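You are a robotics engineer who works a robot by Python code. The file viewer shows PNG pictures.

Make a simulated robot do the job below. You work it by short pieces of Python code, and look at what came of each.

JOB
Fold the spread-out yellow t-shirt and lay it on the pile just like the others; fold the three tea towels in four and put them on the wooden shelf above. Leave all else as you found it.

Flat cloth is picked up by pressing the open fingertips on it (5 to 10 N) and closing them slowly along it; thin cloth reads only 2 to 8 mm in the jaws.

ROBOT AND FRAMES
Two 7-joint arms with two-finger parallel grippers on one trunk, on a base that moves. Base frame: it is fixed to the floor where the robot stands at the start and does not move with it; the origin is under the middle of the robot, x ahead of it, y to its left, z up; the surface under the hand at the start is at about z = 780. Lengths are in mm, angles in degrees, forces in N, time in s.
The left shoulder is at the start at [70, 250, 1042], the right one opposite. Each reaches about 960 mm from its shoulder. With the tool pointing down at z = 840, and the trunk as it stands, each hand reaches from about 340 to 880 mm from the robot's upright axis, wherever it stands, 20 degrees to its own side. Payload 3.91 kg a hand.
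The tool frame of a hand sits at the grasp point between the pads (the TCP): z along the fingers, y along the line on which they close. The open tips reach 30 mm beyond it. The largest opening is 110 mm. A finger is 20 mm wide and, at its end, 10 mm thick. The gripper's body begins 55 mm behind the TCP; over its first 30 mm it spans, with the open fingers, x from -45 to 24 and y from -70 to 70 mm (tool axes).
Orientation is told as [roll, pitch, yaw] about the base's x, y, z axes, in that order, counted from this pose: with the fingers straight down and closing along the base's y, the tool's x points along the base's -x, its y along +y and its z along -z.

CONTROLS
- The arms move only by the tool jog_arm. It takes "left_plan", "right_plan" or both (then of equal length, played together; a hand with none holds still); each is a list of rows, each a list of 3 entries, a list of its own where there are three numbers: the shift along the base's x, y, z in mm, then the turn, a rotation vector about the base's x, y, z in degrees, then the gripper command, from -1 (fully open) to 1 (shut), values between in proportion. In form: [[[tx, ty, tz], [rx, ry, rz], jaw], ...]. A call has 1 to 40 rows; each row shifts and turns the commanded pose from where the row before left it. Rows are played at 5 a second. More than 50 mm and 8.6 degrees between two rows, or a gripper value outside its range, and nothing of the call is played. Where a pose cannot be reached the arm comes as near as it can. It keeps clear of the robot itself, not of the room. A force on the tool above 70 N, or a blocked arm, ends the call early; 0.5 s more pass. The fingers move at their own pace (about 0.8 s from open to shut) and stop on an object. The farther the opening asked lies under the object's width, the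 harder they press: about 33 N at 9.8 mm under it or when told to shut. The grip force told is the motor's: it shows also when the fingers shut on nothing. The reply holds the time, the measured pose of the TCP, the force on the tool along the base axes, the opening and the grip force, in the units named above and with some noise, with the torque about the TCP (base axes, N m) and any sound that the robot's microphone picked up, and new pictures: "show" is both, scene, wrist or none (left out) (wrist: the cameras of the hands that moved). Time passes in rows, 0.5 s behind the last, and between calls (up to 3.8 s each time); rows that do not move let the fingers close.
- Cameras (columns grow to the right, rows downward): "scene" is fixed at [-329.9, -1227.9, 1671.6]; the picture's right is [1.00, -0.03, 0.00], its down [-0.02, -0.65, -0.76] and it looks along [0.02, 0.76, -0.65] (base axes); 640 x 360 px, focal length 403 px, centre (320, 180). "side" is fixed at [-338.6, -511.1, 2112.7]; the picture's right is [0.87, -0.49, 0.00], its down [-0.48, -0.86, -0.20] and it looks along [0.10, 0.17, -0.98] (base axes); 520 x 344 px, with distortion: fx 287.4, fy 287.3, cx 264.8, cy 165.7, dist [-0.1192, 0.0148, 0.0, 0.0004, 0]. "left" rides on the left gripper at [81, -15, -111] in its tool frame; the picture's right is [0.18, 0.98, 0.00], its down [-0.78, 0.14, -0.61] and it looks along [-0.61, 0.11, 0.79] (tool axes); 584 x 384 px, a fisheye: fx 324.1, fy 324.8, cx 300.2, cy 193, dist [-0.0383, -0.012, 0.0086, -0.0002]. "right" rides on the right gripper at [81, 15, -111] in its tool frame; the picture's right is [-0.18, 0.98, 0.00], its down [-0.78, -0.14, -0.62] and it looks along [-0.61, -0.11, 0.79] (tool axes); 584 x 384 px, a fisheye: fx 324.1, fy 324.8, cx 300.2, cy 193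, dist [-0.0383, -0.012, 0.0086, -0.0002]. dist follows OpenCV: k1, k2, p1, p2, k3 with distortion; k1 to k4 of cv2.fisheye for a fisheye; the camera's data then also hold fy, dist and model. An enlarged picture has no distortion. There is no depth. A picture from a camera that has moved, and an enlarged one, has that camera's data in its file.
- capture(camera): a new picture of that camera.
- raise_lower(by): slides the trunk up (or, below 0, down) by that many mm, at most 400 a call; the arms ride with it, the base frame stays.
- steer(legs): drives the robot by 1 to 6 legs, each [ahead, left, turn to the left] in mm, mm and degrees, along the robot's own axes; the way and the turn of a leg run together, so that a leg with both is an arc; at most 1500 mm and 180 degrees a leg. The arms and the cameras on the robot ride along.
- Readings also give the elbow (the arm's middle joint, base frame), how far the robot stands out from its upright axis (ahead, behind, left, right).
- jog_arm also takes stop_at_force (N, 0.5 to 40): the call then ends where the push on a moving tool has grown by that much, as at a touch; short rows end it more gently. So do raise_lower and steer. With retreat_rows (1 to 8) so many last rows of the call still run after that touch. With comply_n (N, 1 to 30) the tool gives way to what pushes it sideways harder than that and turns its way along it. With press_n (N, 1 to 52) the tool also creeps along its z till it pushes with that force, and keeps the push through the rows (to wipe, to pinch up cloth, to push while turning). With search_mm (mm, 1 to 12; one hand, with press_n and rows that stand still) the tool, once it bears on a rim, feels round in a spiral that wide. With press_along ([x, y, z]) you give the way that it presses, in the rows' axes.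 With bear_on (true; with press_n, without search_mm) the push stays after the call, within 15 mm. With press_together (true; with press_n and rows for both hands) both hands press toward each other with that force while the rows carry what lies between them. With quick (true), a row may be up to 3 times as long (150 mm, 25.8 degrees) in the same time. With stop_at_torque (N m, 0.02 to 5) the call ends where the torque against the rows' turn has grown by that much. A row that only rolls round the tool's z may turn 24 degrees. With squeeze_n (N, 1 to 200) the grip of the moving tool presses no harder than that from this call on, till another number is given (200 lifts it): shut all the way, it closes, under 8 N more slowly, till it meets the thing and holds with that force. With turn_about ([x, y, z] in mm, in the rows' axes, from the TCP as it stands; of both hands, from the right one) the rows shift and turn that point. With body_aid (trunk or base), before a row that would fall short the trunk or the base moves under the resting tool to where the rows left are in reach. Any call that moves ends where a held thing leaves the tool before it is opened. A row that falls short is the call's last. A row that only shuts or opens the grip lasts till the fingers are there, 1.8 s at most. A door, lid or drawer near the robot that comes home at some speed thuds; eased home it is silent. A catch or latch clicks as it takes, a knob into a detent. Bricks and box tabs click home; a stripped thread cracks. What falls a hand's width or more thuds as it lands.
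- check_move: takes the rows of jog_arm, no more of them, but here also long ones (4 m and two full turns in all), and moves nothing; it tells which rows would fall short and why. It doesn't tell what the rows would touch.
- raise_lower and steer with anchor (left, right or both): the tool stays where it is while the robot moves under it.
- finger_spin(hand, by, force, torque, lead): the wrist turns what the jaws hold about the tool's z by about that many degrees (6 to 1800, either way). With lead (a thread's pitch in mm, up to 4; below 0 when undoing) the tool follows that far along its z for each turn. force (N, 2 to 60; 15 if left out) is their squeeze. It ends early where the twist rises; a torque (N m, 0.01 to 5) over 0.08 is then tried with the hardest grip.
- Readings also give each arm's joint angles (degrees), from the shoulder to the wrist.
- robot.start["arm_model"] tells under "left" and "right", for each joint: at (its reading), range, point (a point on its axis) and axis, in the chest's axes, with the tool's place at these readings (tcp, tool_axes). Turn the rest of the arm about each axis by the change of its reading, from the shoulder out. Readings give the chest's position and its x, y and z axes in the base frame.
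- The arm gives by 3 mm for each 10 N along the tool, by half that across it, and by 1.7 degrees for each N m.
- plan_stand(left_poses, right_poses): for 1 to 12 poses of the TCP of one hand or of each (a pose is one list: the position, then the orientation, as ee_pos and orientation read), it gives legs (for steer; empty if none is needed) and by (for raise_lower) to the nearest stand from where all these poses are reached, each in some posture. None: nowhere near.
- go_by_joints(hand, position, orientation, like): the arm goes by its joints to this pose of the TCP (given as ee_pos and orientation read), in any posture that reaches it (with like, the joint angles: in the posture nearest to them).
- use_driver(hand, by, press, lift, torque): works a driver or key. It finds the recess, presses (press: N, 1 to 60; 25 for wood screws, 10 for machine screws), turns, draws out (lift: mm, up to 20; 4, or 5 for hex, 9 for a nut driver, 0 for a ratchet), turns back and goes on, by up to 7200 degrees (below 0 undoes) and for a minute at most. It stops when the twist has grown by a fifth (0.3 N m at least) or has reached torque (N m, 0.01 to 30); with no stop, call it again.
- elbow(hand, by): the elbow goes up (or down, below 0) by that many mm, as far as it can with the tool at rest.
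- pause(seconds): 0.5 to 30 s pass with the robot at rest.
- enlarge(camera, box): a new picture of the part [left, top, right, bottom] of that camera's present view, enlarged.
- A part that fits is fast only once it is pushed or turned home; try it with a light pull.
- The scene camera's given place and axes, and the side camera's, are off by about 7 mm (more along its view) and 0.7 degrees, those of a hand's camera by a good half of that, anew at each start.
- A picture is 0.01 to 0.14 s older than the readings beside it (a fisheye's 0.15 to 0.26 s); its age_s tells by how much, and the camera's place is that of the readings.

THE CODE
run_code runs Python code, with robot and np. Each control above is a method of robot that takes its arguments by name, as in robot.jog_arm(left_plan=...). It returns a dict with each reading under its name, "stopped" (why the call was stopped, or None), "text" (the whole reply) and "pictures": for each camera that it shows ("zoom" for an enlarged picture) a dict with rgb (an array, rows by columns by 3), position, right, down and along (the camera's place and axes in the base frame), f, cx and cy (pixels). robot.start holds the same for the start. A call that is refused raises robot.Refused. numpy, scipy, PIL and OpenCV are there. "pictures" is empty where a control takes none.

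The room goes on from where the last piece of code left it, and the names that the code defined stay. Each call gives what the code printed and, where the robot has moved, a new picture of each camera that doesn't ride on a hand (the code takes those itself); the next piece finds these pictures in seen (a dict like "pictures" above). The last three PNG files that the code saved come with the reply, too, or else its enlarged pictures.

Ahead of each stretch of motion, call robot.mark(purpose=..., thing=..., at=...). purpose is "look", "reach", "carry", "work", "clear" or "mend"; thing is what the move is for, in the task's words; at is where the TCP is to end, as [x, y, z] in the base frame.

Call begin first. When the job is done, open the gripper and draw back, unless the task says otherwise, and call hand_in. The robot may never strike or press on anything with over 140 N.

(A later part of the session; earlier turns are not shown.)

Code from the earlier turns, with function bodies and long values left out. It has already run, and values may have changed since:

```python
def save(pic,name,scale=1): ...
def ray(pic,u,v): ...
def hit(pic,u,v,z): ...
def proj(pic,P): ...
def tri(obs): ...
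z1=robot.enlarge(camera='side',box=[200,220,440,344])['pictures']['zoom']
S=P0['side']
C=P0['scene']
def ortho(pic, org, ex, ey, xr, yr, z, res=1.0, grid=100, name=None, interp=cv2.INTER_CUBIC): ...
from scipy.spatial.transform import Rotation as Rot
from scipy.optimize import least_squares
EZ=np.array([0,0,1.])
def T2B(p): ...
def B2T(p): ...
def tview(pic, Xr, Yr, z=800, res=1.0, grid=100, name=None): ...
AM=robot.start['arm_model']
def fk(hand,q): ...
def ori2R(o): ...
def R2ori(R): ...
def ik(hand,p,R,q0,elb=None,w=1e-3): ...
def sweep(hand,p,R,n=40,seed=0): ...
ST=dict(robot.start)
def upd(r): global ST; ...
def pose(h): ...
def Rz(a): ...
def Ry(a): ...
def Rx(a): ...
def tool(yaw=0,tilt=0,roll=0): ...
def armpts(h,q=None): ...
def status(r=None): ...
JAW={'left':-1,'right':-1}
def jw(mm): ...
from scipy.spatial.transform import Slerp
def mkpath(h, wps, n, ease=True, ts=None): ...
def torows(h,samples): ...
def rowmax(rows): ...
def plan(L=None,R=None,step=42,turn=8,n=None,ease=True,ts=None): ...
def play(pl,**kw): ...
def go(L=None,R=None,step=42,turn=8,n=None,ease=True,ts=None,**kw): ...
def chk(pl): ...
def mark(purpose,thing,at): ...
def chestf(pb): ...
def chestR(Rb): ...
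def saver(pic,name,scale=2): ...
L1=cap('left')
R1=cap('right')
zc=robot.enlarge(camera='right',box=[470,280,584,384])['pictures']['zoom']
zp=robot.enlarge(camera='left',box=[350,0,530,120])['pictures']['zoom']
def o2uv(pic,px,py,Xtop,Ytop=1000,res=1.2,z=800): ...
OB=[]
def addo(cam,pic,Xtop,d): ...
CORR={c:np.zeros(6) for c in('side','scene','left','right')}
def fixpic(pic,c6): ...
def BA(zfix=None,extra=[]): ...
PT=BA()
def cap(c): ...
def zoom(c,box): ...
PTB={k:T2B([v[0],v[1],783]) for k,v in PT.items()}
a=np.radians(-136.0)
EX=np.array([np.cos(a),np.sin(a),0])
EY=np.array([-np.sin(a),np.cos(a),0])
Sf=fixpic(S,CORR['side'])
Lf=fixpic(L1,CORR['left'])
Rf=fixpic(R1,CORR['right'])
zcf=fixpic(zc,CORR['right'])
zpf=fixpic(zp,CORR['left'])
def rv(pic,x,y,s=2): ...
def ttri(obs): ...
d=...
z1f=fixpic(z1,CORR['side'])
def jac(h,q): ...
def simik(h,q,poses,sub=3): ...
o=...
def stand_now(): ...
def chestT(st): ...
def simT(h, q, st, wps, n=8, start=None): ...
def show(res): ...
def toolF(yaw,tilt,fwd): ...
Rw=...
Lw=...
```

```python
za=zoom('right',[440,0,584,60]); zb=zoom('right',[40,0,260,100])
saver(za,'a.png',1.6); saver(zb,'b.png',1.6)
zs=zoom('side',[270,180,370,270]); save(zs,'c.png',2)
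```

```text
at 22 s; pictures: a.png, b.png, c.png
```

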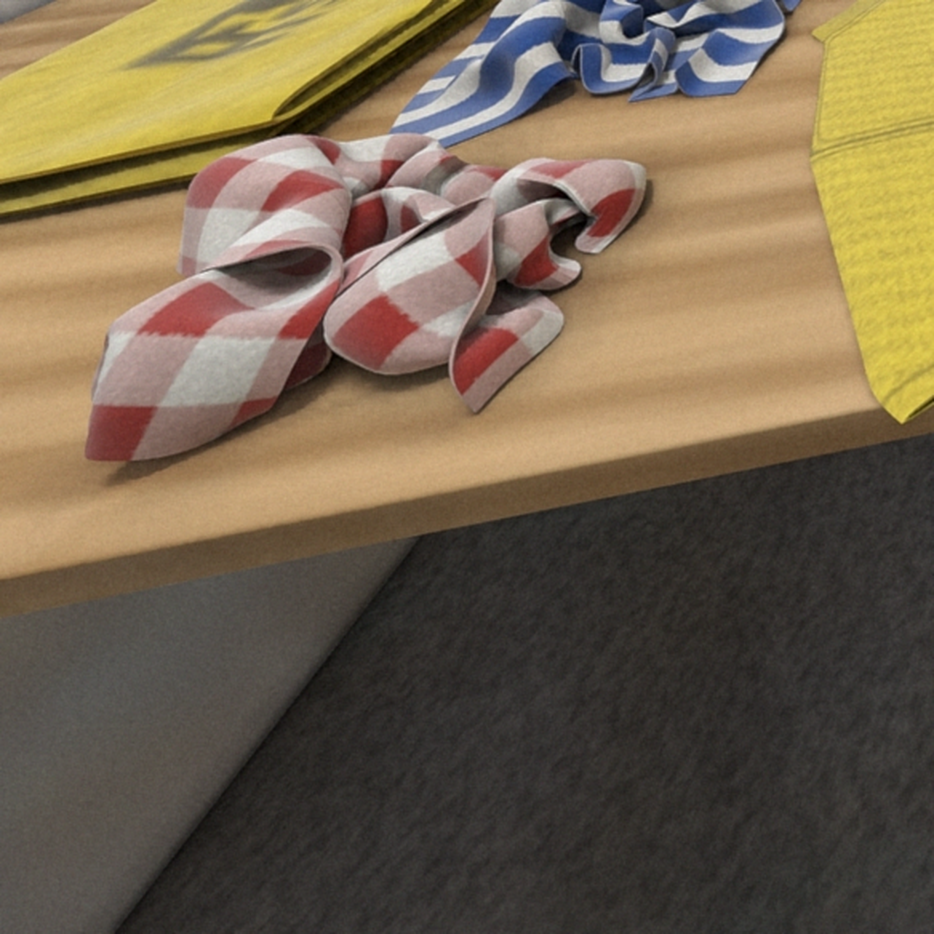

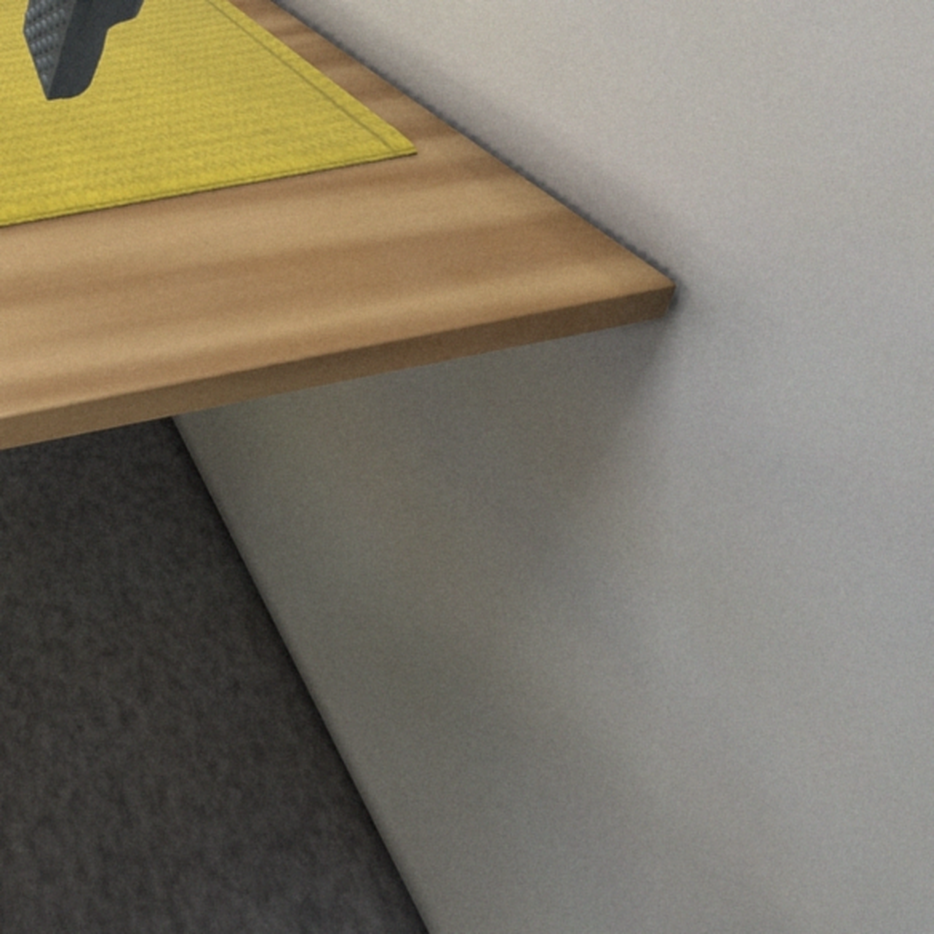

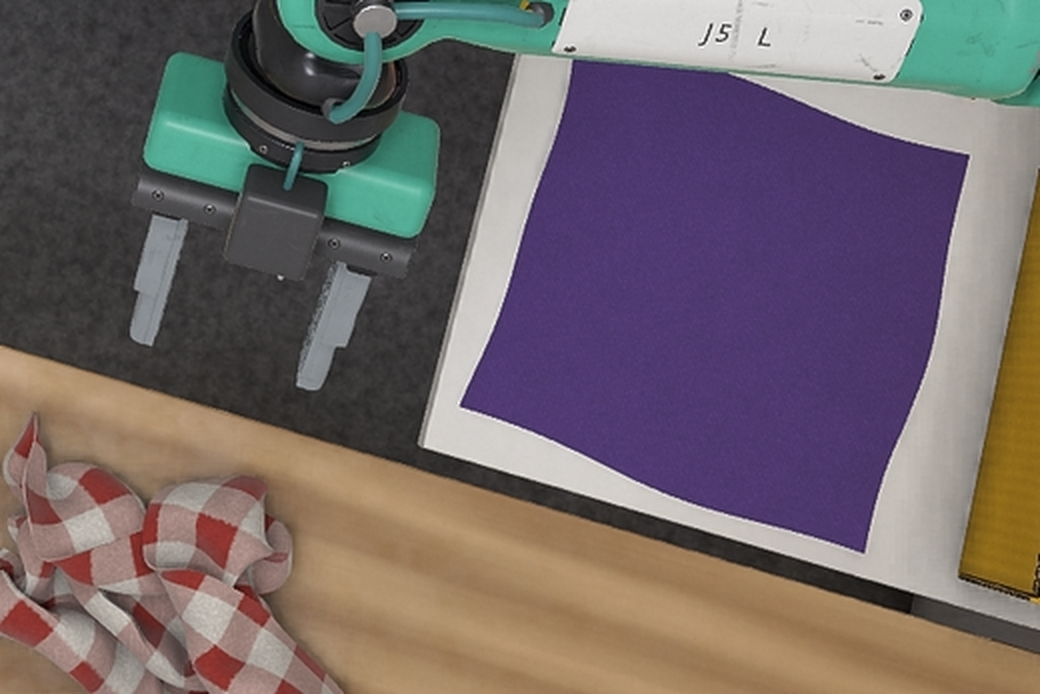

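```python
for st in[(450,-50,-10,1362),(480,-40,0,1362),(420,-40,-15,1330)]:
    print(st); show(simT('right',ST['right_joint angles'],st,Rw)); print(); show(simT('left',ST['left_joint angles'],st,Lw))
```

```text
(450, -50, -10, 1362)
  p [ 790. -603.  850.] q [-7, 33, -3, 103, 13, -92, 88] elb [420, -522, 1028] minY -596 wr [790, -538, 1029] err 0.0
  p [ 790. -603.  815.] q [-7, 32, -4, 98, 11, -87, 89] elb [421, -513, 1023] minY -520 wr [790, -538, 994] err 0.0
  p [ 871. -603.  900.] q [7, 32, -7, 98, 13, -100, 86] elb [504, -526, 1027] minY -526 wr [871, -538, 1079] err 0.0
  p [ 955. -603.  820.] q [20, 25, -14, 73, 8, -87, 86] elb [588, -495, 1025] minY -522 wr [955, -538, 999] err 0.0
  p [ 920. -530.  815.] q [12, 22, -11, 84, 14, -92, 87] elb [550, -472, 1004] minY -492 wr [920, -497, 1002] err 0.0
  p [ 715. -530.  815.] q [-20, 29, 0, 111, 18, -89, 90] elb [346, -486, 1028] minY -486 wr [715, -497, 1002] err 0.0
  p [1020. -603.  815.] q [30, 20, -16, 58, 6, -82, 84] elb [658, -478, 1047] minY -494 wr [1020, -538, 994] err 0.0
  p [ 936. -603.  900.] q [7, 29, -5, 96, 11, -80, 91] elb [509, -511, 1018] minY -510 wr [875, -538, 1068] err 0.0
  p [ 850. -603.  815.] q [-15, 25, 4, 98, 6, -43, 97] elb [376, -467, 1009] minY -507 wr [735, -538, 952] err 0.0

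  p [ 660. -130.  850.] q [53, 7, -117, 113, 43, -81, 39] elb [878, 161, 1113] minY 161 wr [660, -130, 1040] err 0.0
  p [ 660. -130.  815.] q [50, 7, -119, 108, 41, -77, 38] elb [867, 162, 1100] minY 161 wr [660, -130, 1005] err 0.0
  p [ 871. -130. 1030.] q [77, 17, -101, 117, 63, -86, 22] elb [954, 218, 1272] minY 165 wr [838, -130, 1217] err 0.0
  p [1082. -130.  820.] q [65, 11, -111, 70, 43, -58, 5] elb [925, 176, 1187] minY 176 wr [1002, -130, 992] err 0.0
  p [920. -60. 815.] q [63, 23, -110, 93, 60, -63, 2] elb [914, 265, 1183] minY 188 wr [920, -60, 1005] err 0.0
  p [715. -60. 815.] q [52, 20, -117, 113, 39, -74, 30] elb [878, 252, 1121] minY 252 wr [715, -60, 1005] err 0.0
  p [1150. -130.  815.] q [63, -1, -100, 31, 83, -63, -44] elb [909, 92, 1178] minY 92 wr [1150, -130, 1005] err 0.1
  p [ 936. -130. 1030.] q [83, 16, -109, 114, 52, -84, 25] elb [961, 209, 1308] minY 131 wr [856, -130, 1202] err 0.6
  p [ 720. -130.  815.] q [53, -5, -134, 103, 18, -101, 55] elb [861, 84, 1111] minY 83 wr [598, -130, 961] err 0.0
(480, -40, 0, 1362)
  p [ 790. -603.  850.] q [-27, 36, 14, 109, 18, -87, 92] elb [422, -528, 1068] minY -581 wr [790, -538, 1029] err 0.0
  p [ 790. -603.  815.] q [-26, 34, 11, 104, 16, -82, 92] elb [426, -519, 1059] minY -526 wr [790, -538, 994] err 0.0
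  p [ 871. -603.  900.] q [-13, 39, 10, 107, 20, -96, 91] elb [501, -544, 1057] minY -544 wr [871, -538, 1079] err 0.0
  p [ 955. -603.  820.] q [2, 34, -1, 85, 14, -87, 89] elb [587, -515, 1033] minY -541 wr [955, -538, 999] err 0.0
  p [ 920. -530.  815.] q [-4, 30, 1, 94, 20, -90, 91] elb [550, -493, 1017] minY -512 wr [920, -497, 1002] err 0.0
  p [ 715. -530.  815.] q [-38, 29, 15, 115, 22, -81, 92] elb [353, -490, 1079] minY -499 wr [715, -497, 1002] err 0.0
  p [1020. -603.  815.] q [14, 32, -6, 72, 12, -85, 87] elb [654, -500, 1037] minY -512 wr [1020, -538, 994] err 0.0
  p [ 936. -603.  900.] q [-12, 36, 11, 105, 17, -77, 95] elb [505, -527, 1043] minY -526 wr [875, -538, 1068] err 0.0
  p [ 850. -603.  815.] q [-30, 24, 18, 103, 9, -38, 97] elb [384, -457, 1040] minY -520 wr [735, -538, 952] err 0.0

  p [ 660. -130.  850.] q [51, -2, -120, 109, 44, -82, 35] elb [859, 176, 1106] minY 175 wr [660, -130, 1040] err 0.0
  p [ 660. -130.  815.] q [49, -2, -122, 104, 42, -78, 34] elb [848, 176, 1094] minY 175 wr [660, -130, 1005] err 0.0
  p [ 871. -130. 1030.] q [76, 5, -101, 112, 63, -88, 20] elb [939, 224, 1258] minY 180 wr [838, -130, 1217] err 0.0
  p [1082. -130.  820.] q [63, -2, -112, 64, 43, -58, 1] elb [906, 177, 1176] minY 177 wr [1002, -130, 992] err 0.0
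  p [920. -60. 815.] q [62, 12, -111, 89, 60, -66, -1] elb [897, 273, 1167] minY 191 wr [920, -60, 1005] err 0.0
  p [715. -60. 815.] q [52, 11, -119, 110, 41, -76, 26] elb [859, 265, 1110] minY 265 wr [715, -60, 1005] err 0.0
  p [1150. -130.  815.] q [57, -18, -74, 15, 55, -67, -52] elb [868, 66, 1161] minY 66 wr [1148, -118, 1002] err 16.0
  p [ 936. -130. 1030.] q [56, 6, -84, 109, 32, -103, 2] elb [885, 234, 1140] minY 128 wr [856, -130, 1202] err 7.5
  p [ 720. -130.  815.] q [33, 1, -118, 100, -6, -102, 27] elb [764, 195, 1022] minY 195 wr [598, -130, 961] err 0.0
(420, -40, -15, 1330)
  p [ 790. -603.  850.] q [5, 31, -9, 99, 12, -97, 85] elb [422, -512, 990] minY -587 wr [790, -538, 1029] err 0.0
  p [ 790. -603.  815.] q [5, 30, -10, 95, 11, -92, 85] elb [421, -504, 986] minY -511 wr [790, -538, 994] err 0.0
  p [ 871. -603.  900.] q [19, 28, -13, 92, 11, -103, 83] elb [509, -513, 1002] minY -513 wr [871, -538, 1079] err 0.0
  p [ 955. -603.  820.] q [30, 20, -19, 66, 6, -88, 83] elb [589, -481, 1013] minY -509 wr [955, -538, 999] err 0.0
  p [ 920. -530.  815.] q [22, 18, -15, 78, 13, -95, 84] elb [552, -459, 985] minY -479 wr [920, -497, 1002] err 0.0
  p [ 715. -530.  815.] q [-8, 28, -5, 109, 17, -96, 87] elb [346, -476, 979] minY -475 wr [715, -497, 1002] err 0.0
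  p [1020. -603.  815.] q [41, 15, -21, 46, 5, -81, 82] elb [662, -462, 1050] minY -482 wr [1020, -538, 994] err 0.0
  p [ 936. -603.  900.] q [19, 25, -11, 90, 10, -83, 88] elb [514, -498, 994] minY -498 wr [875, -538, 1068] err 0.0
  p [ 850. -603.  815.] q [-5, 26, -2, 96, 8, -49, 94] elb [372, -464, 969] minY -495 wr [735, -538, 952] err 0.0

  p [ 660. -130.  850.] q [56, 12, -113, 117, 47, -82, 40] elb [884, 158, 1103] minY 158 wr [660, -130, 1040] err 0.0
  p [ 660. -130.  815.] q [54, 11, -115, 112, 44, -79, 39] elb [875, 160, 1090] minY 158 wr [660, -130, 1005] err 0.0
  p [ 871. -130. 1030.] q [80, 23, -98, 117, 67, -87, 21] elb [948, 221, 1263] minY 164 wr [838, -130, 1217] err 0.0
  p [1082. -130.  820.] q [67, 17, -108, 73, 45, -60, 4] elb [924, 183, 1174] minY 183 wr [1002, -130, 992] err 0.0
  p [920. -60. 815.] q [65, 29, -107, 96, 62, -65, 2] elb [912, 271, 1171] minY 195 wr [920, -60, 1005] err 0.0
  p [715. -60. 815.] q [55, 25, -113, 117, 43, -76, 30] elb [883, 253, 1111] minY 252 wr [715, -60, 1005] err 0.0
  p [1150. -130.  815.] q [66, 5, -98, 35, 83, -65, -42] elb [911, 104, 1164] minY 104 wr [1150, -130, 1005] err 0.1
  p [ 936. -130. 1030.] q [85, 22, -106, 114, 55, -85, 23] elb [952, 216, 1294] minY 139 wr [856, -130, 1202] err 0.3
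  p [ 720. -130.  815.] q [57, 0, -130, 108, 20, -103, 55] elb [867, 83, 1100] minY 82 wr [598, -130, 961] err 0.0
at 22 s; pictures: none, as the robot has not moved
```

```python
def swivel(h,q,dz):
    q=np.array(q,float); t0,a0,p0=fk(h,q); rg=np.array(AM[h]['range'])
    for it in range(400):
        t,a,pts,J=jac(h,q)
        if abs(pts[3][2]-p0[3][2])>=abs(dz): break
        n=np.linalg.svd(J)[2][-1]; s=fk(h,q+n*0.5)[2][3][2]-pts[3][2]
        if abs(s)<0.05: break
        q2=q+n*np.sign(s*dz)*1.0
        if (q2<rg[:,0]+4).any() or (q2>rg[:,1]-4).any(): break
        q=simik(h,q2,[(t0,a0)],sub=1)[-1][0]
    return q
def boxd(P,lo,hi):
    d=np.maximum(np.maximum(np.array(lo)-P,P-np.array(hi)),0); return np.linalg.norm(d,axis=-1)
OBST={'shelf':([1060,-475,1115],[1400,440,1137]),'wall':([-100,-900,0],[1400,-668,2500]),'back':([1385,-900,0],[1500,1000,2500]),'table':([638,-668,755],[1400,930,783]),'white':([-330,327,750],[625,930,790]),'lwall':([-1000,930,0],[1400,1100,2500]),'brR':([1130,-378,1040],[1400,-352,1117]),'brL':([1130,312,1040],[1400,338,1117])}
def body(h,q,st):
    A,c=chestT(st); t,a,pts=fk(h,q); P=c+pts@A.T; t=c+A@t; R=A@a
    out=[];rad=[]
    for s in np.linspace(0,1,6): out.append(P[1]+(P[3]-P[1])*s); rad.append(62 if s<1 else 88)
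    for s in np.linspace(0,1,9)[1:]: out.append(P[3]+(P[5]-P[3])*s); rad.append(52 if s<1 else 58)
    out.append(t+R@[0,0,-135]); rad.append(45)
    for y in(-45,0,45):
        out.append(t+R@[0,y,-95]); rad.append(30); out.append(t+R@[0,y*1.15,-70]); rad.append(20)
    out.append(t+R@[-32,0,-75]); rad.append(18)
    out.append(t+R@[84,-15 if h=='left' else 15,-118]); rad.append(25)
    return np.array(out),np.array(rad)
def clear(h,q,st):
    P,r=body(h,q,st); return {k:float((boxd(P,*v)-r).min()) for k,v in OBST.items()}
def simT(h,q,st,wps,n=6):
    A,c=chestT(st); t,a,_=fk(h,q); p=c+A@t; R=A@a; res=[]
    for w in wps:
        sl=Slerp([0,1],Rot.from_matrix([R,w[1]])); pp=np.array(w[0],float)
        m=max(n,int(np.linalg.norm(pp-p)/25),int(np.degrees(np.linalg.norm(Rot.from_matrix(w[1]@R.T).as_rotvec()))/5))
        o=simik(h,q,[(A.T@(p+(pp-p)*s-c),A.T@sl(s).as_matrix()) for s in np.linspace(0,1,m+1)[1:]],sub=2)
        q=o[-1][0]; cl=[clear(h,x[0],st) for x in o]; cm={k:min(c_[k] for c_ in cl) for k in OBST}
        res.append(dict(q=q,elb=c+A@o[-1][1][3],cl=cm,err=max(x[2] for x in o),p=pp)); p,R=pp,w[1]
    return res
def show(res):
    for r in res: print('  p',np.round(r['p']).astype(int).tolist(),'q',np.round(r['q']).astype(int).tolist(),'elb',np.round(r['elb']).astype(int).tolist(),{k:int(v) for k,v in r['cl'].items() if v<45},'ERR %.0f'%r['err'] if r['err']>2 else '')
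Lw=[([700,-130,1000],tool(-20,20)),([660,-130,812],tool(-20,20)),([871,-130,1030],tool(-20,20)),([1082,-130,820],tool(-20,25)),([920,-60,815],tool(-20,10)),([715,-60,815],tool(-20,10)),([1150,-130,812],tool(-30,30)),([936,-130,1030],tool(-30,40)),([720,-130,815],tool(-30,45))]
st=(420,-40,-15,1362)
for dz in(-100,-200):
    q=swivel('left',ST['left_joint angles'],dz); print(dz,q); show(simT('left',q,st,Lw))
show(simT('right',ST['right_joint angles'],st,[([790,-500,950],tool(-90,20))]+Rw))
```

```text
-100 [ 55.9  40.4 -55.4 126.9  31.2 -96.5  63.9]
  p [700, -130, 1000] q [45, 14, -94, 132, 26, -112, 100] elb [843, 187, 1084] {} 
  p [660, -130, 812] q [35, 15, -108, 110, 9, -90, 103] elb [787, 208, 1037] {} 
  p [871, -130, 1030] q [59, 26, -84, 121, 42, -96, 85] elb [902, 249, 1173] {} 
  p [1082, -130, 820] q [53, 20, -88, 71, 36, -56, 62] elb [881, 217, 1132] {} 
  p [920, -60, 815] q [47, 31, -91, 97, 40, -69, 70] elb [854, 300, 1123] {} 
  p [715, -60, 815] q [35, 29, -99, 115, 21, -83, 91] elb [797, 298, 1065] {} 
  p [1150, -130, 812] q [56, 17, -91, 58, 43, -40, 46] elb [892, 196, 1146] {'shelf': 42} 
  p [936, -130, 1030] q [59, 32, -88, 121, 21, -79, 76] elb [894, 296, 1183] {'shelf': 42} 
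  p [720, -130, 815] q [31, 21, -109, 109, -22, -82, 97] elb [773, 256, 1034] {} 
-200 [  40.1   27.4  -35.5  126.9   19.5 -105.    45.7]
  p [700, -130, 1000] q [45, 14, -93, 132, 26, -112, 100] elb [842, 187, 1082] {} 
  p [660, -130, 812] q [34, 15, -108, 110, 9, -90, 103] elb [786, 209, 1036] {} 
  p [871, -130, 1030] q [59, 26, -84, 121, 42, -96, 85] elb [901, 250, 1172] {} 
  p [1082, -130, 820] q [53, 20, -88, 71, 36, -56, 62] elb [880, 217, 1131] {} 
  p [920, -60, 815] q [47, 31, -91, 97, 40, -69, 70] elb [853, 300, 1122] {} 
  p [715, -60, 815] q [35, 29, -99, 115, 21, -83, 91] elb [796, 299, 1064] {} 
  p [1150, -130, 812] q [56, 17, -91, 58, 43, -40, 46] elb [891, 196, 1145] {'shelf': 43} 
  p [936, -130, 1030] q [59, 32, -88, 121, 21, -79, 76] elb [894, 296, 1181] {'shelf': 42} 
  p [720, -130, 815] q [31, 21, -108, 109, -22, -82, 97] elb [772, 256, 1034] {} 
  p [790, -500, 950] q [12, 37, -25, 114, 20, -111, 104] elb [446, -547, 1047] {'wall': -5} 
  p [790, -603, 850] q [8, 40, -23, 95, 21, -90, 96] elb [421, -562, 1059] {'wall': 18} 
  p [790, -603, 815] q [8, 39, -24, 91, 19, -85, 96] elb [424, -552, 1051] {'wall': 19} 
  p [871, -603, 900] q [22, 35, -25, 89, 20, -96, 93] elb [501, -555, 1062] {'wall': 25} 
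  p [955, -603, 820] q [33, 24, -31, 61, 15, -82, 90] elb [591, -507, 1062] {'wall': 32} 
  p [920, -530, 815] q [25, 24, -28, 73, 22, -88, 92] elb [551, -496, 1036] {} 
  p [715, -530, 815] q [-5, 40, -19, 105, 25, -86, 100] elb [350, -542, 1052] {'wall': 38} 
  p [1020, -603, 815] q [44, 16, -32, 39, 13, -74, 86] elb [670, -473, 1096] {'wall': 40} 
  p [936, -603, 900] q [21, 33, -23, 87, 16, -77, 98] elb [505, -541, 1052] {'wall': 38} 
  p [850, -603, 815] q [-2, 35, -15, 91, 5, -44, 110] elb [374, -518, 1030] {'wall': 39, 'table': 29}
at 22 s; pictures: none, as the robot has not moved
```

```python
st1=(420,-25,-15,1362)
def rel(stA,stB,w):
    # pose w (table frame, for robot at stA) -> same robot-relative pose for robot at stB
    Q=Rz(stB[2]-stA[2]); p=Q@(np.array(w[0],float)-[stA[0],stA[1],stA[3]])+[stB[0],stB[1],stB[3]]
    return (p,Q@w[1])+tuple(w[2:])
def chk_at(st,L=None,R=None):
    now=stand_now(); out={}
    for h,W in(('left',L),('right',R)):
        if W: out[h+'_plan']=torows(h,[(lambda x:(x[0],x[1],-0.0))(rel(st,now,w)) for w in W])
    return robot.check_move(**out)['text']
Lpre=([720,-130,940],tool(-20,20)); Rpre=([790,-540,930],tool(-90,20))
q=swivel('right',ST['right_joint angles'],-70); print(q)
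show(simT('right',q,stand_now(),[rel(st1,stand_now(),Rpre)])); show(simT('right',q,st1,[Rpre]+Rw))
show(simT('left',ST['left_joint angles'],st1,[Lpre]+Lw[1:]))
print(chk_at(st1,L=[Lpre]+Lw[1:])); print(chk_at(st1,R=[Rpre]+Rw))
```

```text
[  8.6  28.7  -8.7 126.3  23.  -97.8  23.6]
  p [499, -388, 930] q [5, 13, 3, 108, -7, -108, 69] elb [135, -336, 976] {} 
  p [790, -540, 930] q [5, 13, 3, 108, -7, -108, 69] elb [455, -387, 976] {} 
  p [790, -603, 850] q [5, 15, 7, 94, -4, -93, 67] elb [448, -405, 981] {'wall': 42} 
  p [790, -603, 815] q [4, 15, 6, 89, -4, -88, 68] elb [446, -400, 979] {'wall': 42} 
  p [871, -603, 900] q [17, 14, 3, 87, -6, -98, 67] elb [530, -418, 999] {'wall': 42} 
  p [955, -603, 820] q [29, 11, -1, 59, -9, -82, 72] elb [608, -411, 1029] {'wall': 42} 
  p [920, -530, 815] q [21, 7, 2, 72, -4, -90, 71] elb [570, -376, 1000] {} 
  p [715, -530, 815] q [-7, 11, 10, 104, 3, -94, 67] elb [375, -354, 971] {} 
  p [1020, -603, 815] q [42, 8, -3, 37, -11, -73, 75] elb [683, -413, 1084] {'wall': 42} 
  p [936, -603, 900] q [18, 12, 5, 85, -2, -79, 72] elb [538, -402, 996] {'wall': 42} 
  p [850, -603, 815] q [-2, 11, 13, 90, 9, -46, 71] elb [408, -364, 970] {'wall': 42, 'table': 29} 
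  p [720, -130, 940] q [49, 15, -101, 123, 25, -100, 102] elb [858, 204, 1100] {} 
  p [660, -130, 812] q [38, 12, -111, 109, 12, -89, 107] elb [803, 196, 1047] {} 
  p [871, -130, 1030] q [63, 24, -88, 119, 44, -93, 88] elb [914, 247, 1192] {} 
  p [1082, -130, 820] q [56, 18, -92, 69, 38, -54, 65] elb [890, 215, 1143] {} 
  p [920, -60, 815] q [51, 29, -95, 95, 42, -68, 73] elb [869, 297, 1134] {} 
  p [715, -60, 815] q [39, 26, -103, 114, 23, -82, 94] elb [816, 290, 1073] {} 
  p [1150, -130, 812] q [58, 15, -96, 56, 46, -39, 48] elb [898, 194, 1155] {'shelf': 38} 
  p [936, -130, 1030] q [63, 30, -92, 119, 23, -79, 80] elb [909, 292, 1200] {'shelf': 37} 
  p [720, -130, 815] q [35, 18, -113, 107, -19, -84, 101] elb [792, 242, 1042] {} 
every row is in reach
every row is in reach
at 22 s; pictures: scene, side
```

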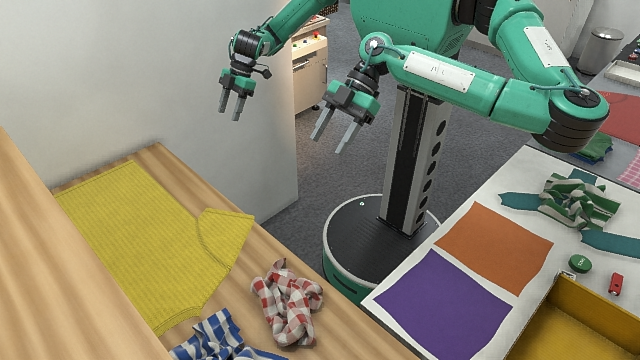

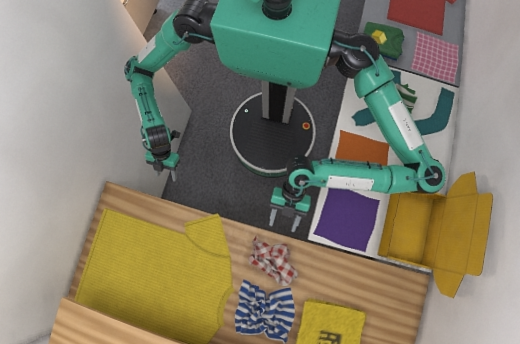

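```python
def leg(stA,stB):
    d=Rz(-stA[2])@np.array([stB[0]-stA[0],stB[1]-stA[1],0]); th=np.radians(stB[2]-stA[2])
    if abs(th)<1e-4: return [float(d[0]),float(d[1]),0.]
    M=np.array([[np.sin(th),-(1-np.cos(th))],[1-np.cos(th),np.sin(th)]])/th; v=np.linalg.solve(M,d[:2])
    return [float(v[0]),float(v[1]),float(np.degrees(th))]
def drive(st,**kw):
    r=upd(robot.steer(legs=[leg(stand_now(),st)],**kw)); return r
mark('reach','yellow t-shirt',[660,-130,815])
r=upd(robot.elbow(hand='right',by=-55)); print(B2T(ST['right_elbow']))
now=stand_now()
r=go(L=[rel(st1,now,Lpre+(jw(42),))],R=[rel(st1,now,Rpre+(jw(42),))]); status(r)
if not r['stopped'] and ST['stands out'][3]<560:
    r=drive(st1); status(r); print(stand_now())
    L2=cap('left'); R2=cap('right'); saver(L2,'l.png'); saver(R2,'r.png')
```

```text
[ 158.  -465.3 1037. ]
stopped: None
t 26.7 robot T [-1.2  1.2] head 0.5 chest z 1362.8 out [540.0, 290.0, 410.0, 440.0]
left p [315.8 -15.4 940.9] z [0.34, -0.02, -0.94] y [0.06, 1.0, 0.0] w 42.2 gf 0.0 F [ 0.  -0.3 -0.2] elb [ 351.4  343.4 1100.1] q [48, 15, -101, 123, 25, -100, 102]
right p [ 499.5 -387.8  929.8] z [0.1, -0.33, -0.94] y [0.96, 0.29, -0.0] w 43.7 gf 0.0 F [-0.2  0.2  0.1] elb [ 131.7 -367.5  985. ] q [5, 18, -1, 109, -2, -108, 74]
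stopped: None
t 29.6 robot T [426.6 -23.7] head -16.0 chest z 1362.9 out [540.0, 290.0, 410.0, 440.0]
left p [ 722.3 -129.4  941.7] z [0.33, -0.11, -0.94] y [0.34, 0.94, 0.0] w 42.2 gf 0.0 F [-0.3 -0.3 -0.1] elb [ 859.3  204.6 1100. ] q [48, 15, -101, 123, 25, -100, 102]
right p [ 794.1 -538.7  930.9] z [0.0, -0.34, -0.94] y [1.0, 0.0, -0.0] w 43.7 gf 0.0 F [-0.1 -0.   0.3] elb [ 448.7 -416.5  984.9] q [5, 18, -1, 109, -2, -108, 74]
(np.float64(426.58064031868383), np.float64(-23.671444934808513), -15.0, 1362.9)
at 30 s; pictures: scene, side, l.png, r.png
```

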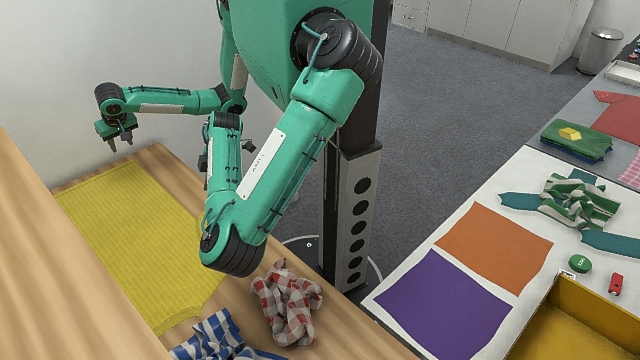

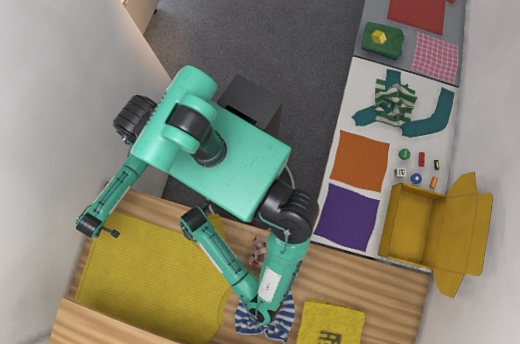

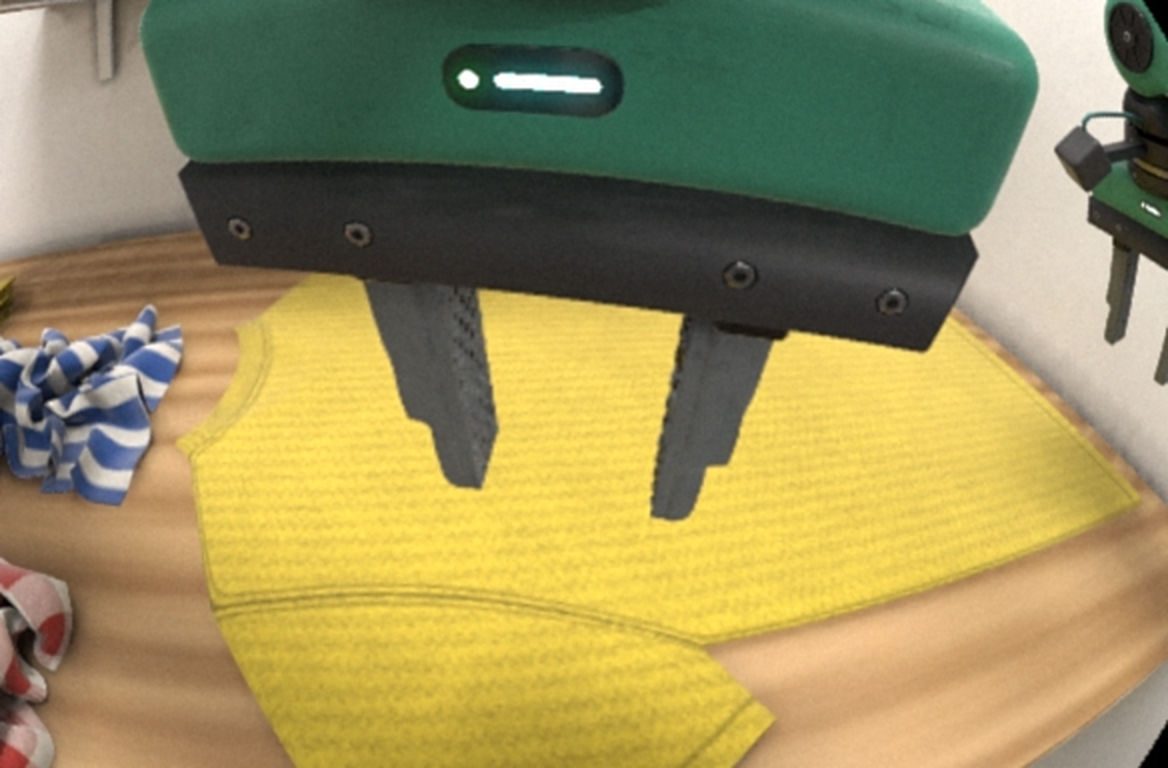

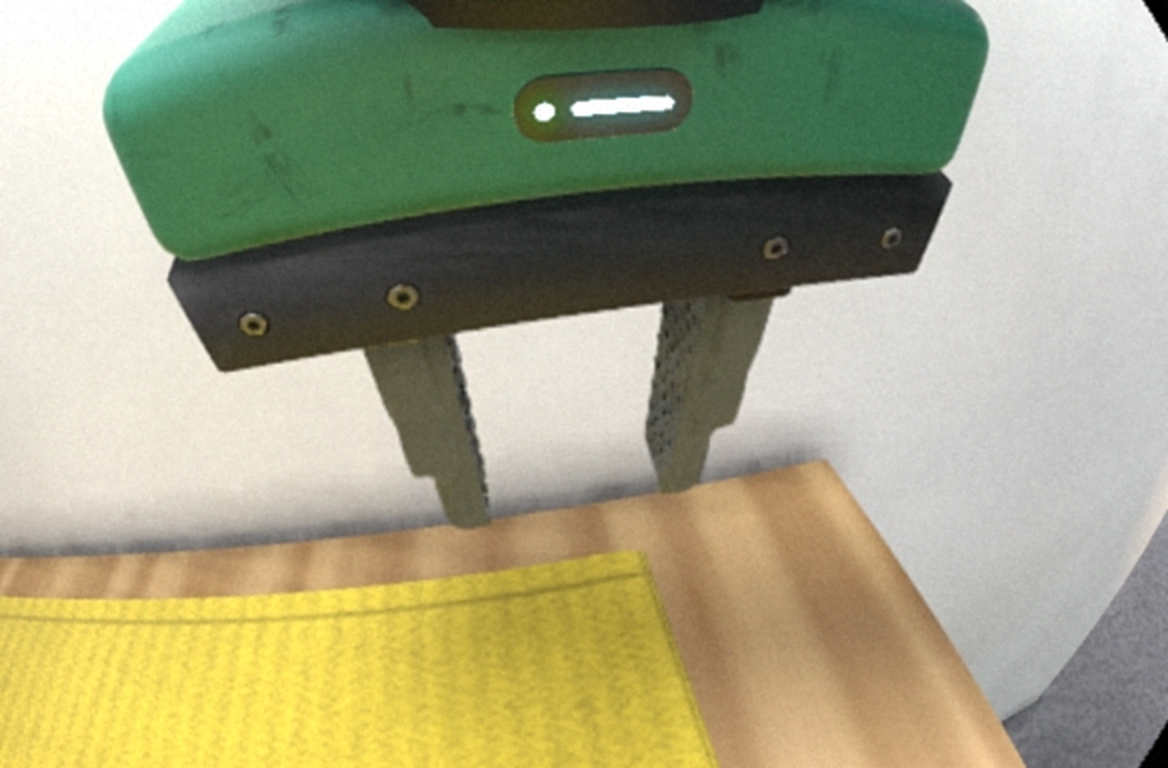

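```python
def status(r=None):
    if r is not None: print('stopped:',r.get('stopped'))
    print('t',ST['time_s'],'stand',np.round(stand_now(),1).tolist())
    for h in('left','right'):
        p,R=pose(h)
        print(h,'p',p,'z',np.round(R[:,2],2).tolist(),'y',np.round(R[:,1],2).tolist(),'w',ST[h+'_grip_width'],'gf',ST[h+'_grasp_force'],'F',B2T(ST[h+'_force']),'elb',np.round(B2T(ST[h+'_elbow'])).astype(int).tolist(),'q',np.round(ST[h+'_joint angles']).astype(int).tolist())
def th(pic,x,y,z=785,s=2): return B2T(hit(*rv(pic,x,y,s),z))
for n,(x,y) in dict(slNl=(775,719),pit=(706,643),shN=(214,609),colN=(177,443),hemN=(1138,499),bA=(120,504)).items(): print('L',n,th(L2,x,y))
for n,(x,y) in dict(hemN=(641,550),FR=(826,460),side=(718,765),hem=(0,597)).items(): print('R',n,th(R2,x,y))
print('hemN tri',ttri([rv(L2,1138,499),rv(R2,641,550),rv(Rf,944,511)]))
print('slNl tri',ttri([rv(L2,775,719),rv(Rf,491,659)]))
print('shN tri',ttri([rv(L2,214,609),rv(Rf,214,603)]))
```

```text
L slNl [ 709.4 -222.1  785. ]
L pit [ 754.9 -205.5  785. ]
L shN [791.1  17.  785. ]
L colN [921.8  76.9 785. ]
L hemN [ 762.4 -597.7  785. ]
L bA [864.2  99.4 785. ]
R hemN [ 758.4 -623.7  785. ]
R FR [ 642.7 -659.9  785. ]
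R side [ 756.4 -509.   785. ]
R hem [1149.3 -623.8  785. ]
hemN tri (array([ 763.7, -620.8,  782.3]), array([8.7, 6.6, 3.4]))
slNl tri (array([ 714.2, -227.1,  779.8]), array([3., 3.]))
shN tri (array([786.9,  10.4, 793.2]), array([3.2, 3.2]))
at 30 s; pictures: none, as the robot has not moved
```

```python
mark('reach','yellow t-shirt',[680,-130,815])
r=go(L=[([682,-130,870],tool(0,20)),([678,-130,824],tool(0,20))],R=[([791,-595,870],tool(-90,20)),([791,-602,824],tool(-90,20))],step=30); status(r)
def still(n,hands=('left','right')): return {h+'_plan':[[[0,0,0],[0,0,0],JAW[h]]]*n for h in hands}
r=play(still(6),press_n=7,press_along=[0,0,-1]); print(r['text']); status(r)
L3=cap('left'); R3=cap('right'); saver(L3,'l.png',1.5); saver(R3,'r.png',1.5)
```

```text
stopped: None
t 32.0 stand [426.4, -23.7, -15.0, 1363.2]
left p [ 679.4 -130.9  823.7] z [0.34, 0.0, -0.94] y [0.0, 1.0, 0.0] w 42.2 gf 0.1 F [-0.7 -0.2 -0.3] elb [788, 195, 1036] q [35, 11, -104, 107, 14, -97, 119]
right p [ 792.6 -602.4  823.3] z [0.0, -0.34, -0.94] y [1.0, 0.0, -0.0] w 43.7 gf 0.0 F [ 0.4 -0.1  0.6] elb [438, -424, 988] q [4, 19, 2, 91, 0, -89, 72]
time_s: 33.9
left_ee_pos: [-578.8, -377.8, 812.7]
left_orientation: [0.2, -20.1, -136.3]
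left_force: [0.1, -1.6, 10.0]
left_mean force: [0.08, -0.22, 3.56]
left_ft_torque: [-0.23, 0.01, -0.02]
left_grip_width: 42.2
left_grasp_force: 0.7
left_joint angles: [34.4, 10.9, -104.7, 105.6, 12.9, -96.2, 118.8]
left_elbow: [-428.0, -685.8, 1033.9]
right_ee_pos: [-989.1, -118.6, 817.7]
right_orientation: [0.1, -19.7, 134.2]
right_force: [0.3, 0.5, 5.5]
right_mean force: [0.29, 0.43, 4.46]
right_ft_torque: [-0.09, 0.01, 0.01]
right_grip_width: 40.3
right_grasp_force: 0.0
right_joint angles: [3.8, 18.8, 2.2, 90.1, -0.2, -88.5, 72.4]
right_elbow: [-610.0, -0.9, 987.0]
left joints allow a turn about the tool's z of: [330.0, -110.0]
right joints allow a turn about the tool's z of: [130.0, -290.0]
trunk travel left (down, up): [-798.0, 142.0]
robot x, y, heading: [-323.2, -279.3, -151.0]
stands out: [560.0, 290.0, 370.0, 490.0]
chest position: [-326.5, -277.2, 1363.3]
chest axes: [[-0.8735, -0.4868, -0.0017], [0.4868, -0.8735, 0.0005], [-0.0018, -0.0004, 1.0]]
stopped: None
t 33.9 stand [426.5, -23.6, -15.0, 1363.3]
left p [ 678.8 -130.3  812.7] z [0.34, 0.0, -0.94] y [0.0, 1.0, 0.0] w 42.2 gf 0.7 F [ 1.   1.2 10. ] elb [784, 196, 1034] q [34, 11, -105, 106, 13, -96, 119]
right p [ 793.9 -601.8  817.7] z [0.0, -0.34, -0.94] y [1.0, 0.0, 0.0] w 40.3 gf 0.0 F [-0.6 -0.2  5.5] elb [439, -423, 987] q [4, 19, 2, 90, 0, -88, 72]
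at 34 s; pictures: scene, side, l.png, r.png
```

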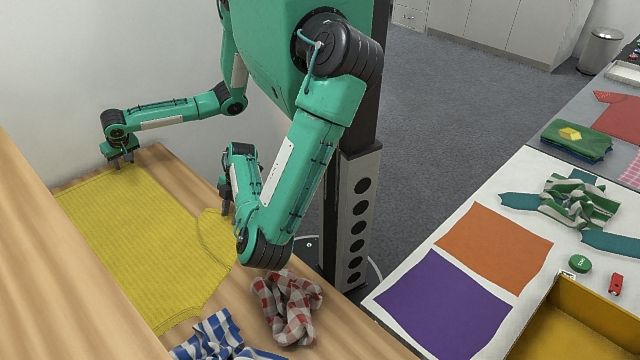

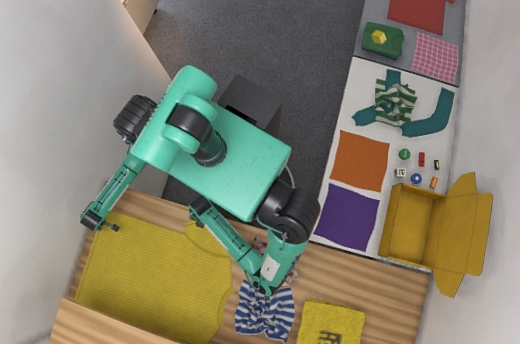

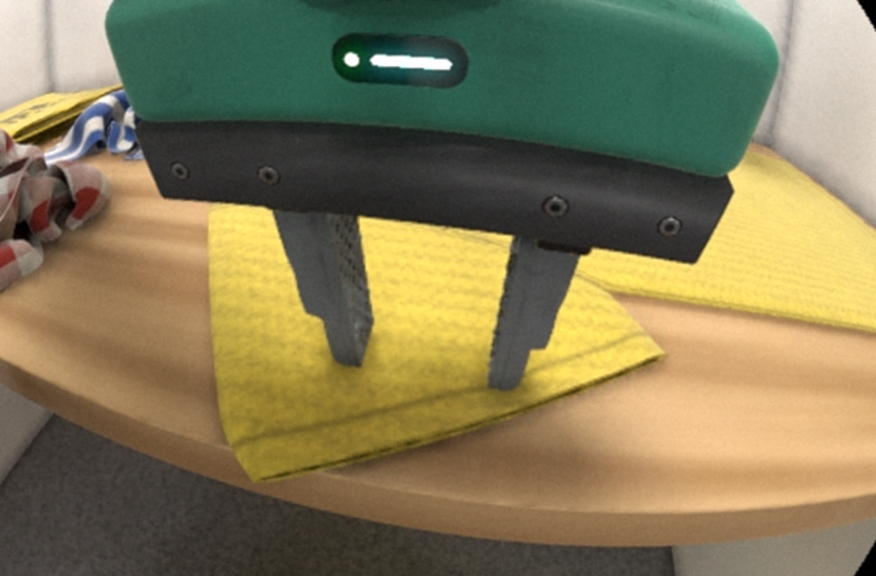

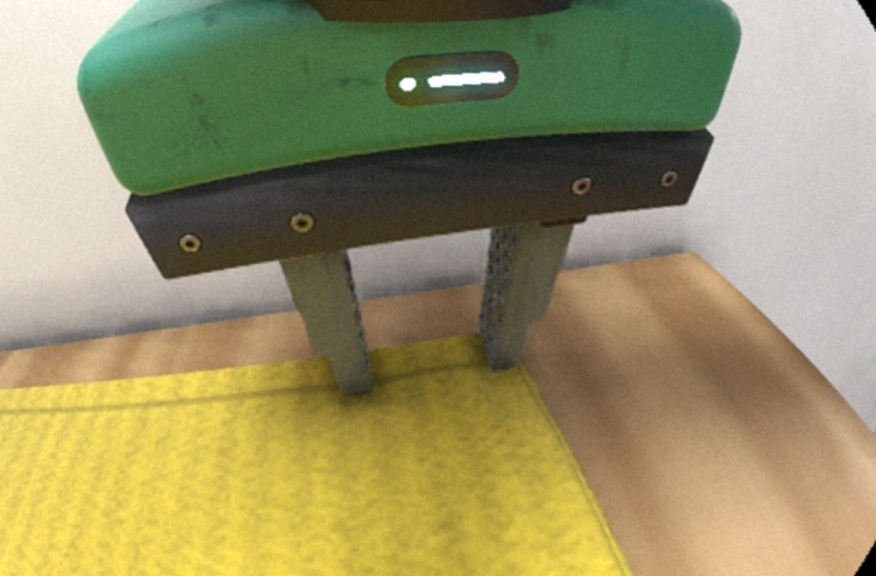

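```python
def pinch(shift,n=7,N=7,extra=2):
    pl={}
    for h,s in shift.items():
        js=np.linspace(JAW[h],1,n+1)[1:]
        pl[h+'_plan']=[[T2B(np.array(s,float)/n).tolist(),[0,0,0],float(j)] for j in js]+[[[0,0,0],[0,0,0],1.0]]*extra
    return play(pl,press_n=N,press_along=[0,0,-1])
r=pinch({'left':[0,0,0],'right':[18,0,0]}); status(r)
def both(s=1.5):
    global LP,RP
    LP=cap('left'); RP=cap('right'); saver(LP,'l.png',s); saver(RP,'r.png',s)
both()
```

```text
stopped: None
t 35.9 stand [426.4, -23.7, -15.0, 1363.3]
left p [ 678.5 -130.6  812.9] z [0.34, 0.0, -0.94] y [0.0, 1.0, 0.0] w 3.3 gf 33.0 F [-0.5 -0.6  6.7] elb [783, 196, 1033] q [34, 11, -104, 106, 13, -96, 119]
right p [ 810.6 -601.1  817.9] z [-0.01, -0.35, -0.94] y [1.0, -0.0, -0.01] w 3.9 gf 32.3 F [-2.5  0.2  7.5] elb [457, -422, 988] q [6, 18, 1, 88, -2, -89, 73]
at 36 s; pictures: scene, side, l.png, r.png
```

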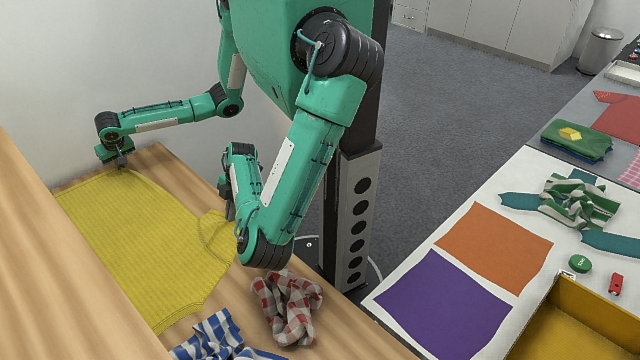

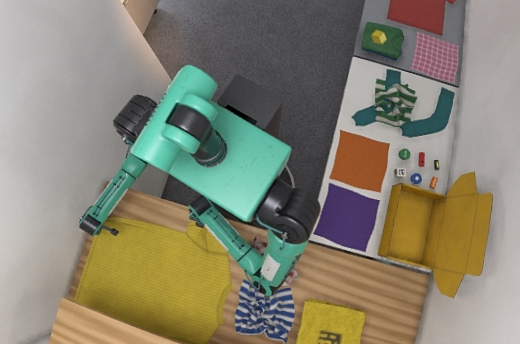

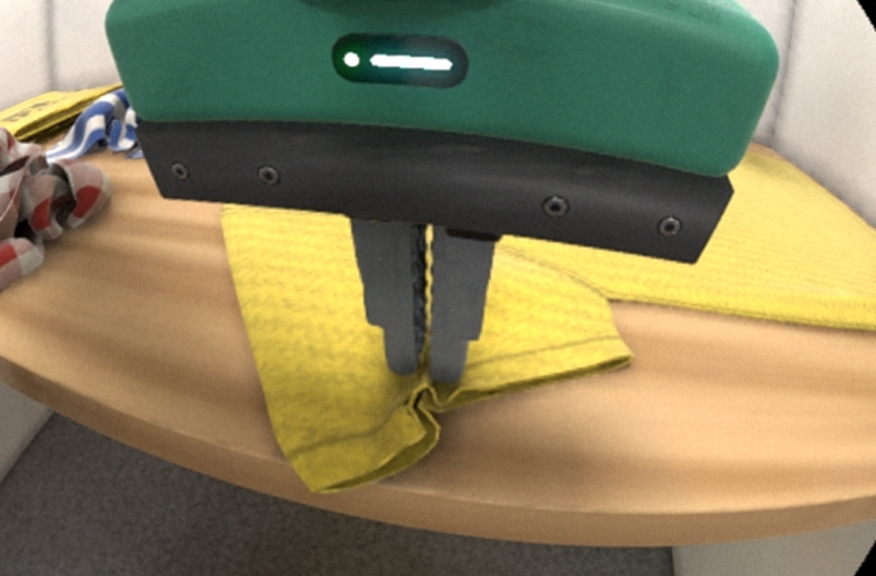

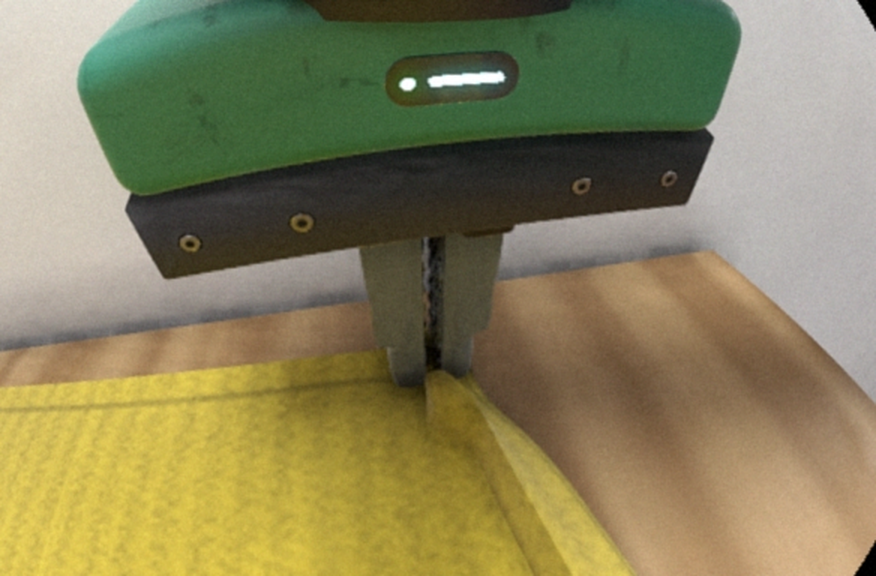

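```python
def prof(u):
    # u in 0..1 -> (s in -1..1, height fraction)
    s=-np.cos(np.pi*u)*0.6+(2*u-1)*0.4
    return s,0.95*(1-abs(s)**1.4)
def foldpath(p0,p1,Rfun,us,jaw=1,hs=1.0):
    p0=np.array(p0,float); p1=np.array(p1,float); r=np.linalg.norm((p1-p0)[:2])/2; out=[]
    for u in us:
        s,hh=prof(u); p=p0+(p1-p0)*(s+1)/2; p[2]+=hh*r*hs; out.append((p,Rfun(u),jaw))
    return out
def rows2(L=None,R=None): return {h+'_plan':torows(h,w) for h,w in(('left',L),('right',R)) if w}
def simrows(h,W,st=None):
    st=st or stand_now(); res=simT(h,ST[h+'_joint angles'],st,W,n=1)
    print(h,'minclear',{k:int(min(r['cl'][k] for r in res)) for k in OBST if min(r['cl'][k] for r in res)<50},'maxerr',round(max(r['err'] for r in res),1),'qend',np.round(res[-1]['q']).astype(int).tolist(),'maxJ6',int(max(abs(r['q'][5]) for r in res)))
    return res
us=np.linspace(0,1,21)[1:]
FL=foldpath([679,-131,815],[1052,-134,822],lambda u:tool(0,20-10*u),us)
FR=foldpath([811,-601,819],[931,-601,826],lambda u:toolF(-90,20,-20*u),us,hs=1.05)
simrows('left',FL); simrows('right',FR); pl=rows2(FL,FR); print(rowmax(pl['left_plan']),chk(pl))
mark('work','yellow t-shirt',[1052,-134,822])
r=play(rows2(FL[:12],FR[:12])); status(r); both()
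```

```text
left minclear {'shelf': 44} maxerr 0.0 qend [51, 14, -81, 66, 46, -71, 72] maxJ6 102
right minclear {'wall': 44} maxerr 0.0 qend [35, 13, -10, 49, -8, -96, 71] maxJ6 103
(np.float64(31.512408424484416), np.float64(0.5130706725416462)) every row is in reach
stopped: None
t 39.3 stand [426.4, -23.7, -15.0, 1363.6]
left p [ 916.5 -132.7  966.2] z [0.24, -0.01, -0.97] y [-0.0, 1.0, -0.01] w 3.3 gf 32.9 F [-0.7 -0.4 -0.5] elb [885, 240, 1138] q [53, 21, -81, 106, 41, -95, 95]
right p [ 888.2 -601.5  870.5] z [-0.19, -0.34, -0.92] y [0.98, 0.0, -0.2] w 3.7 gf 31.8 F [-0.1  0.1  0.7] elb [564, -438, 1019] q [23, 17, -5, 75, -5, -102, 69]
at 40 s; pictures: scene, side, l.png, r.png
```

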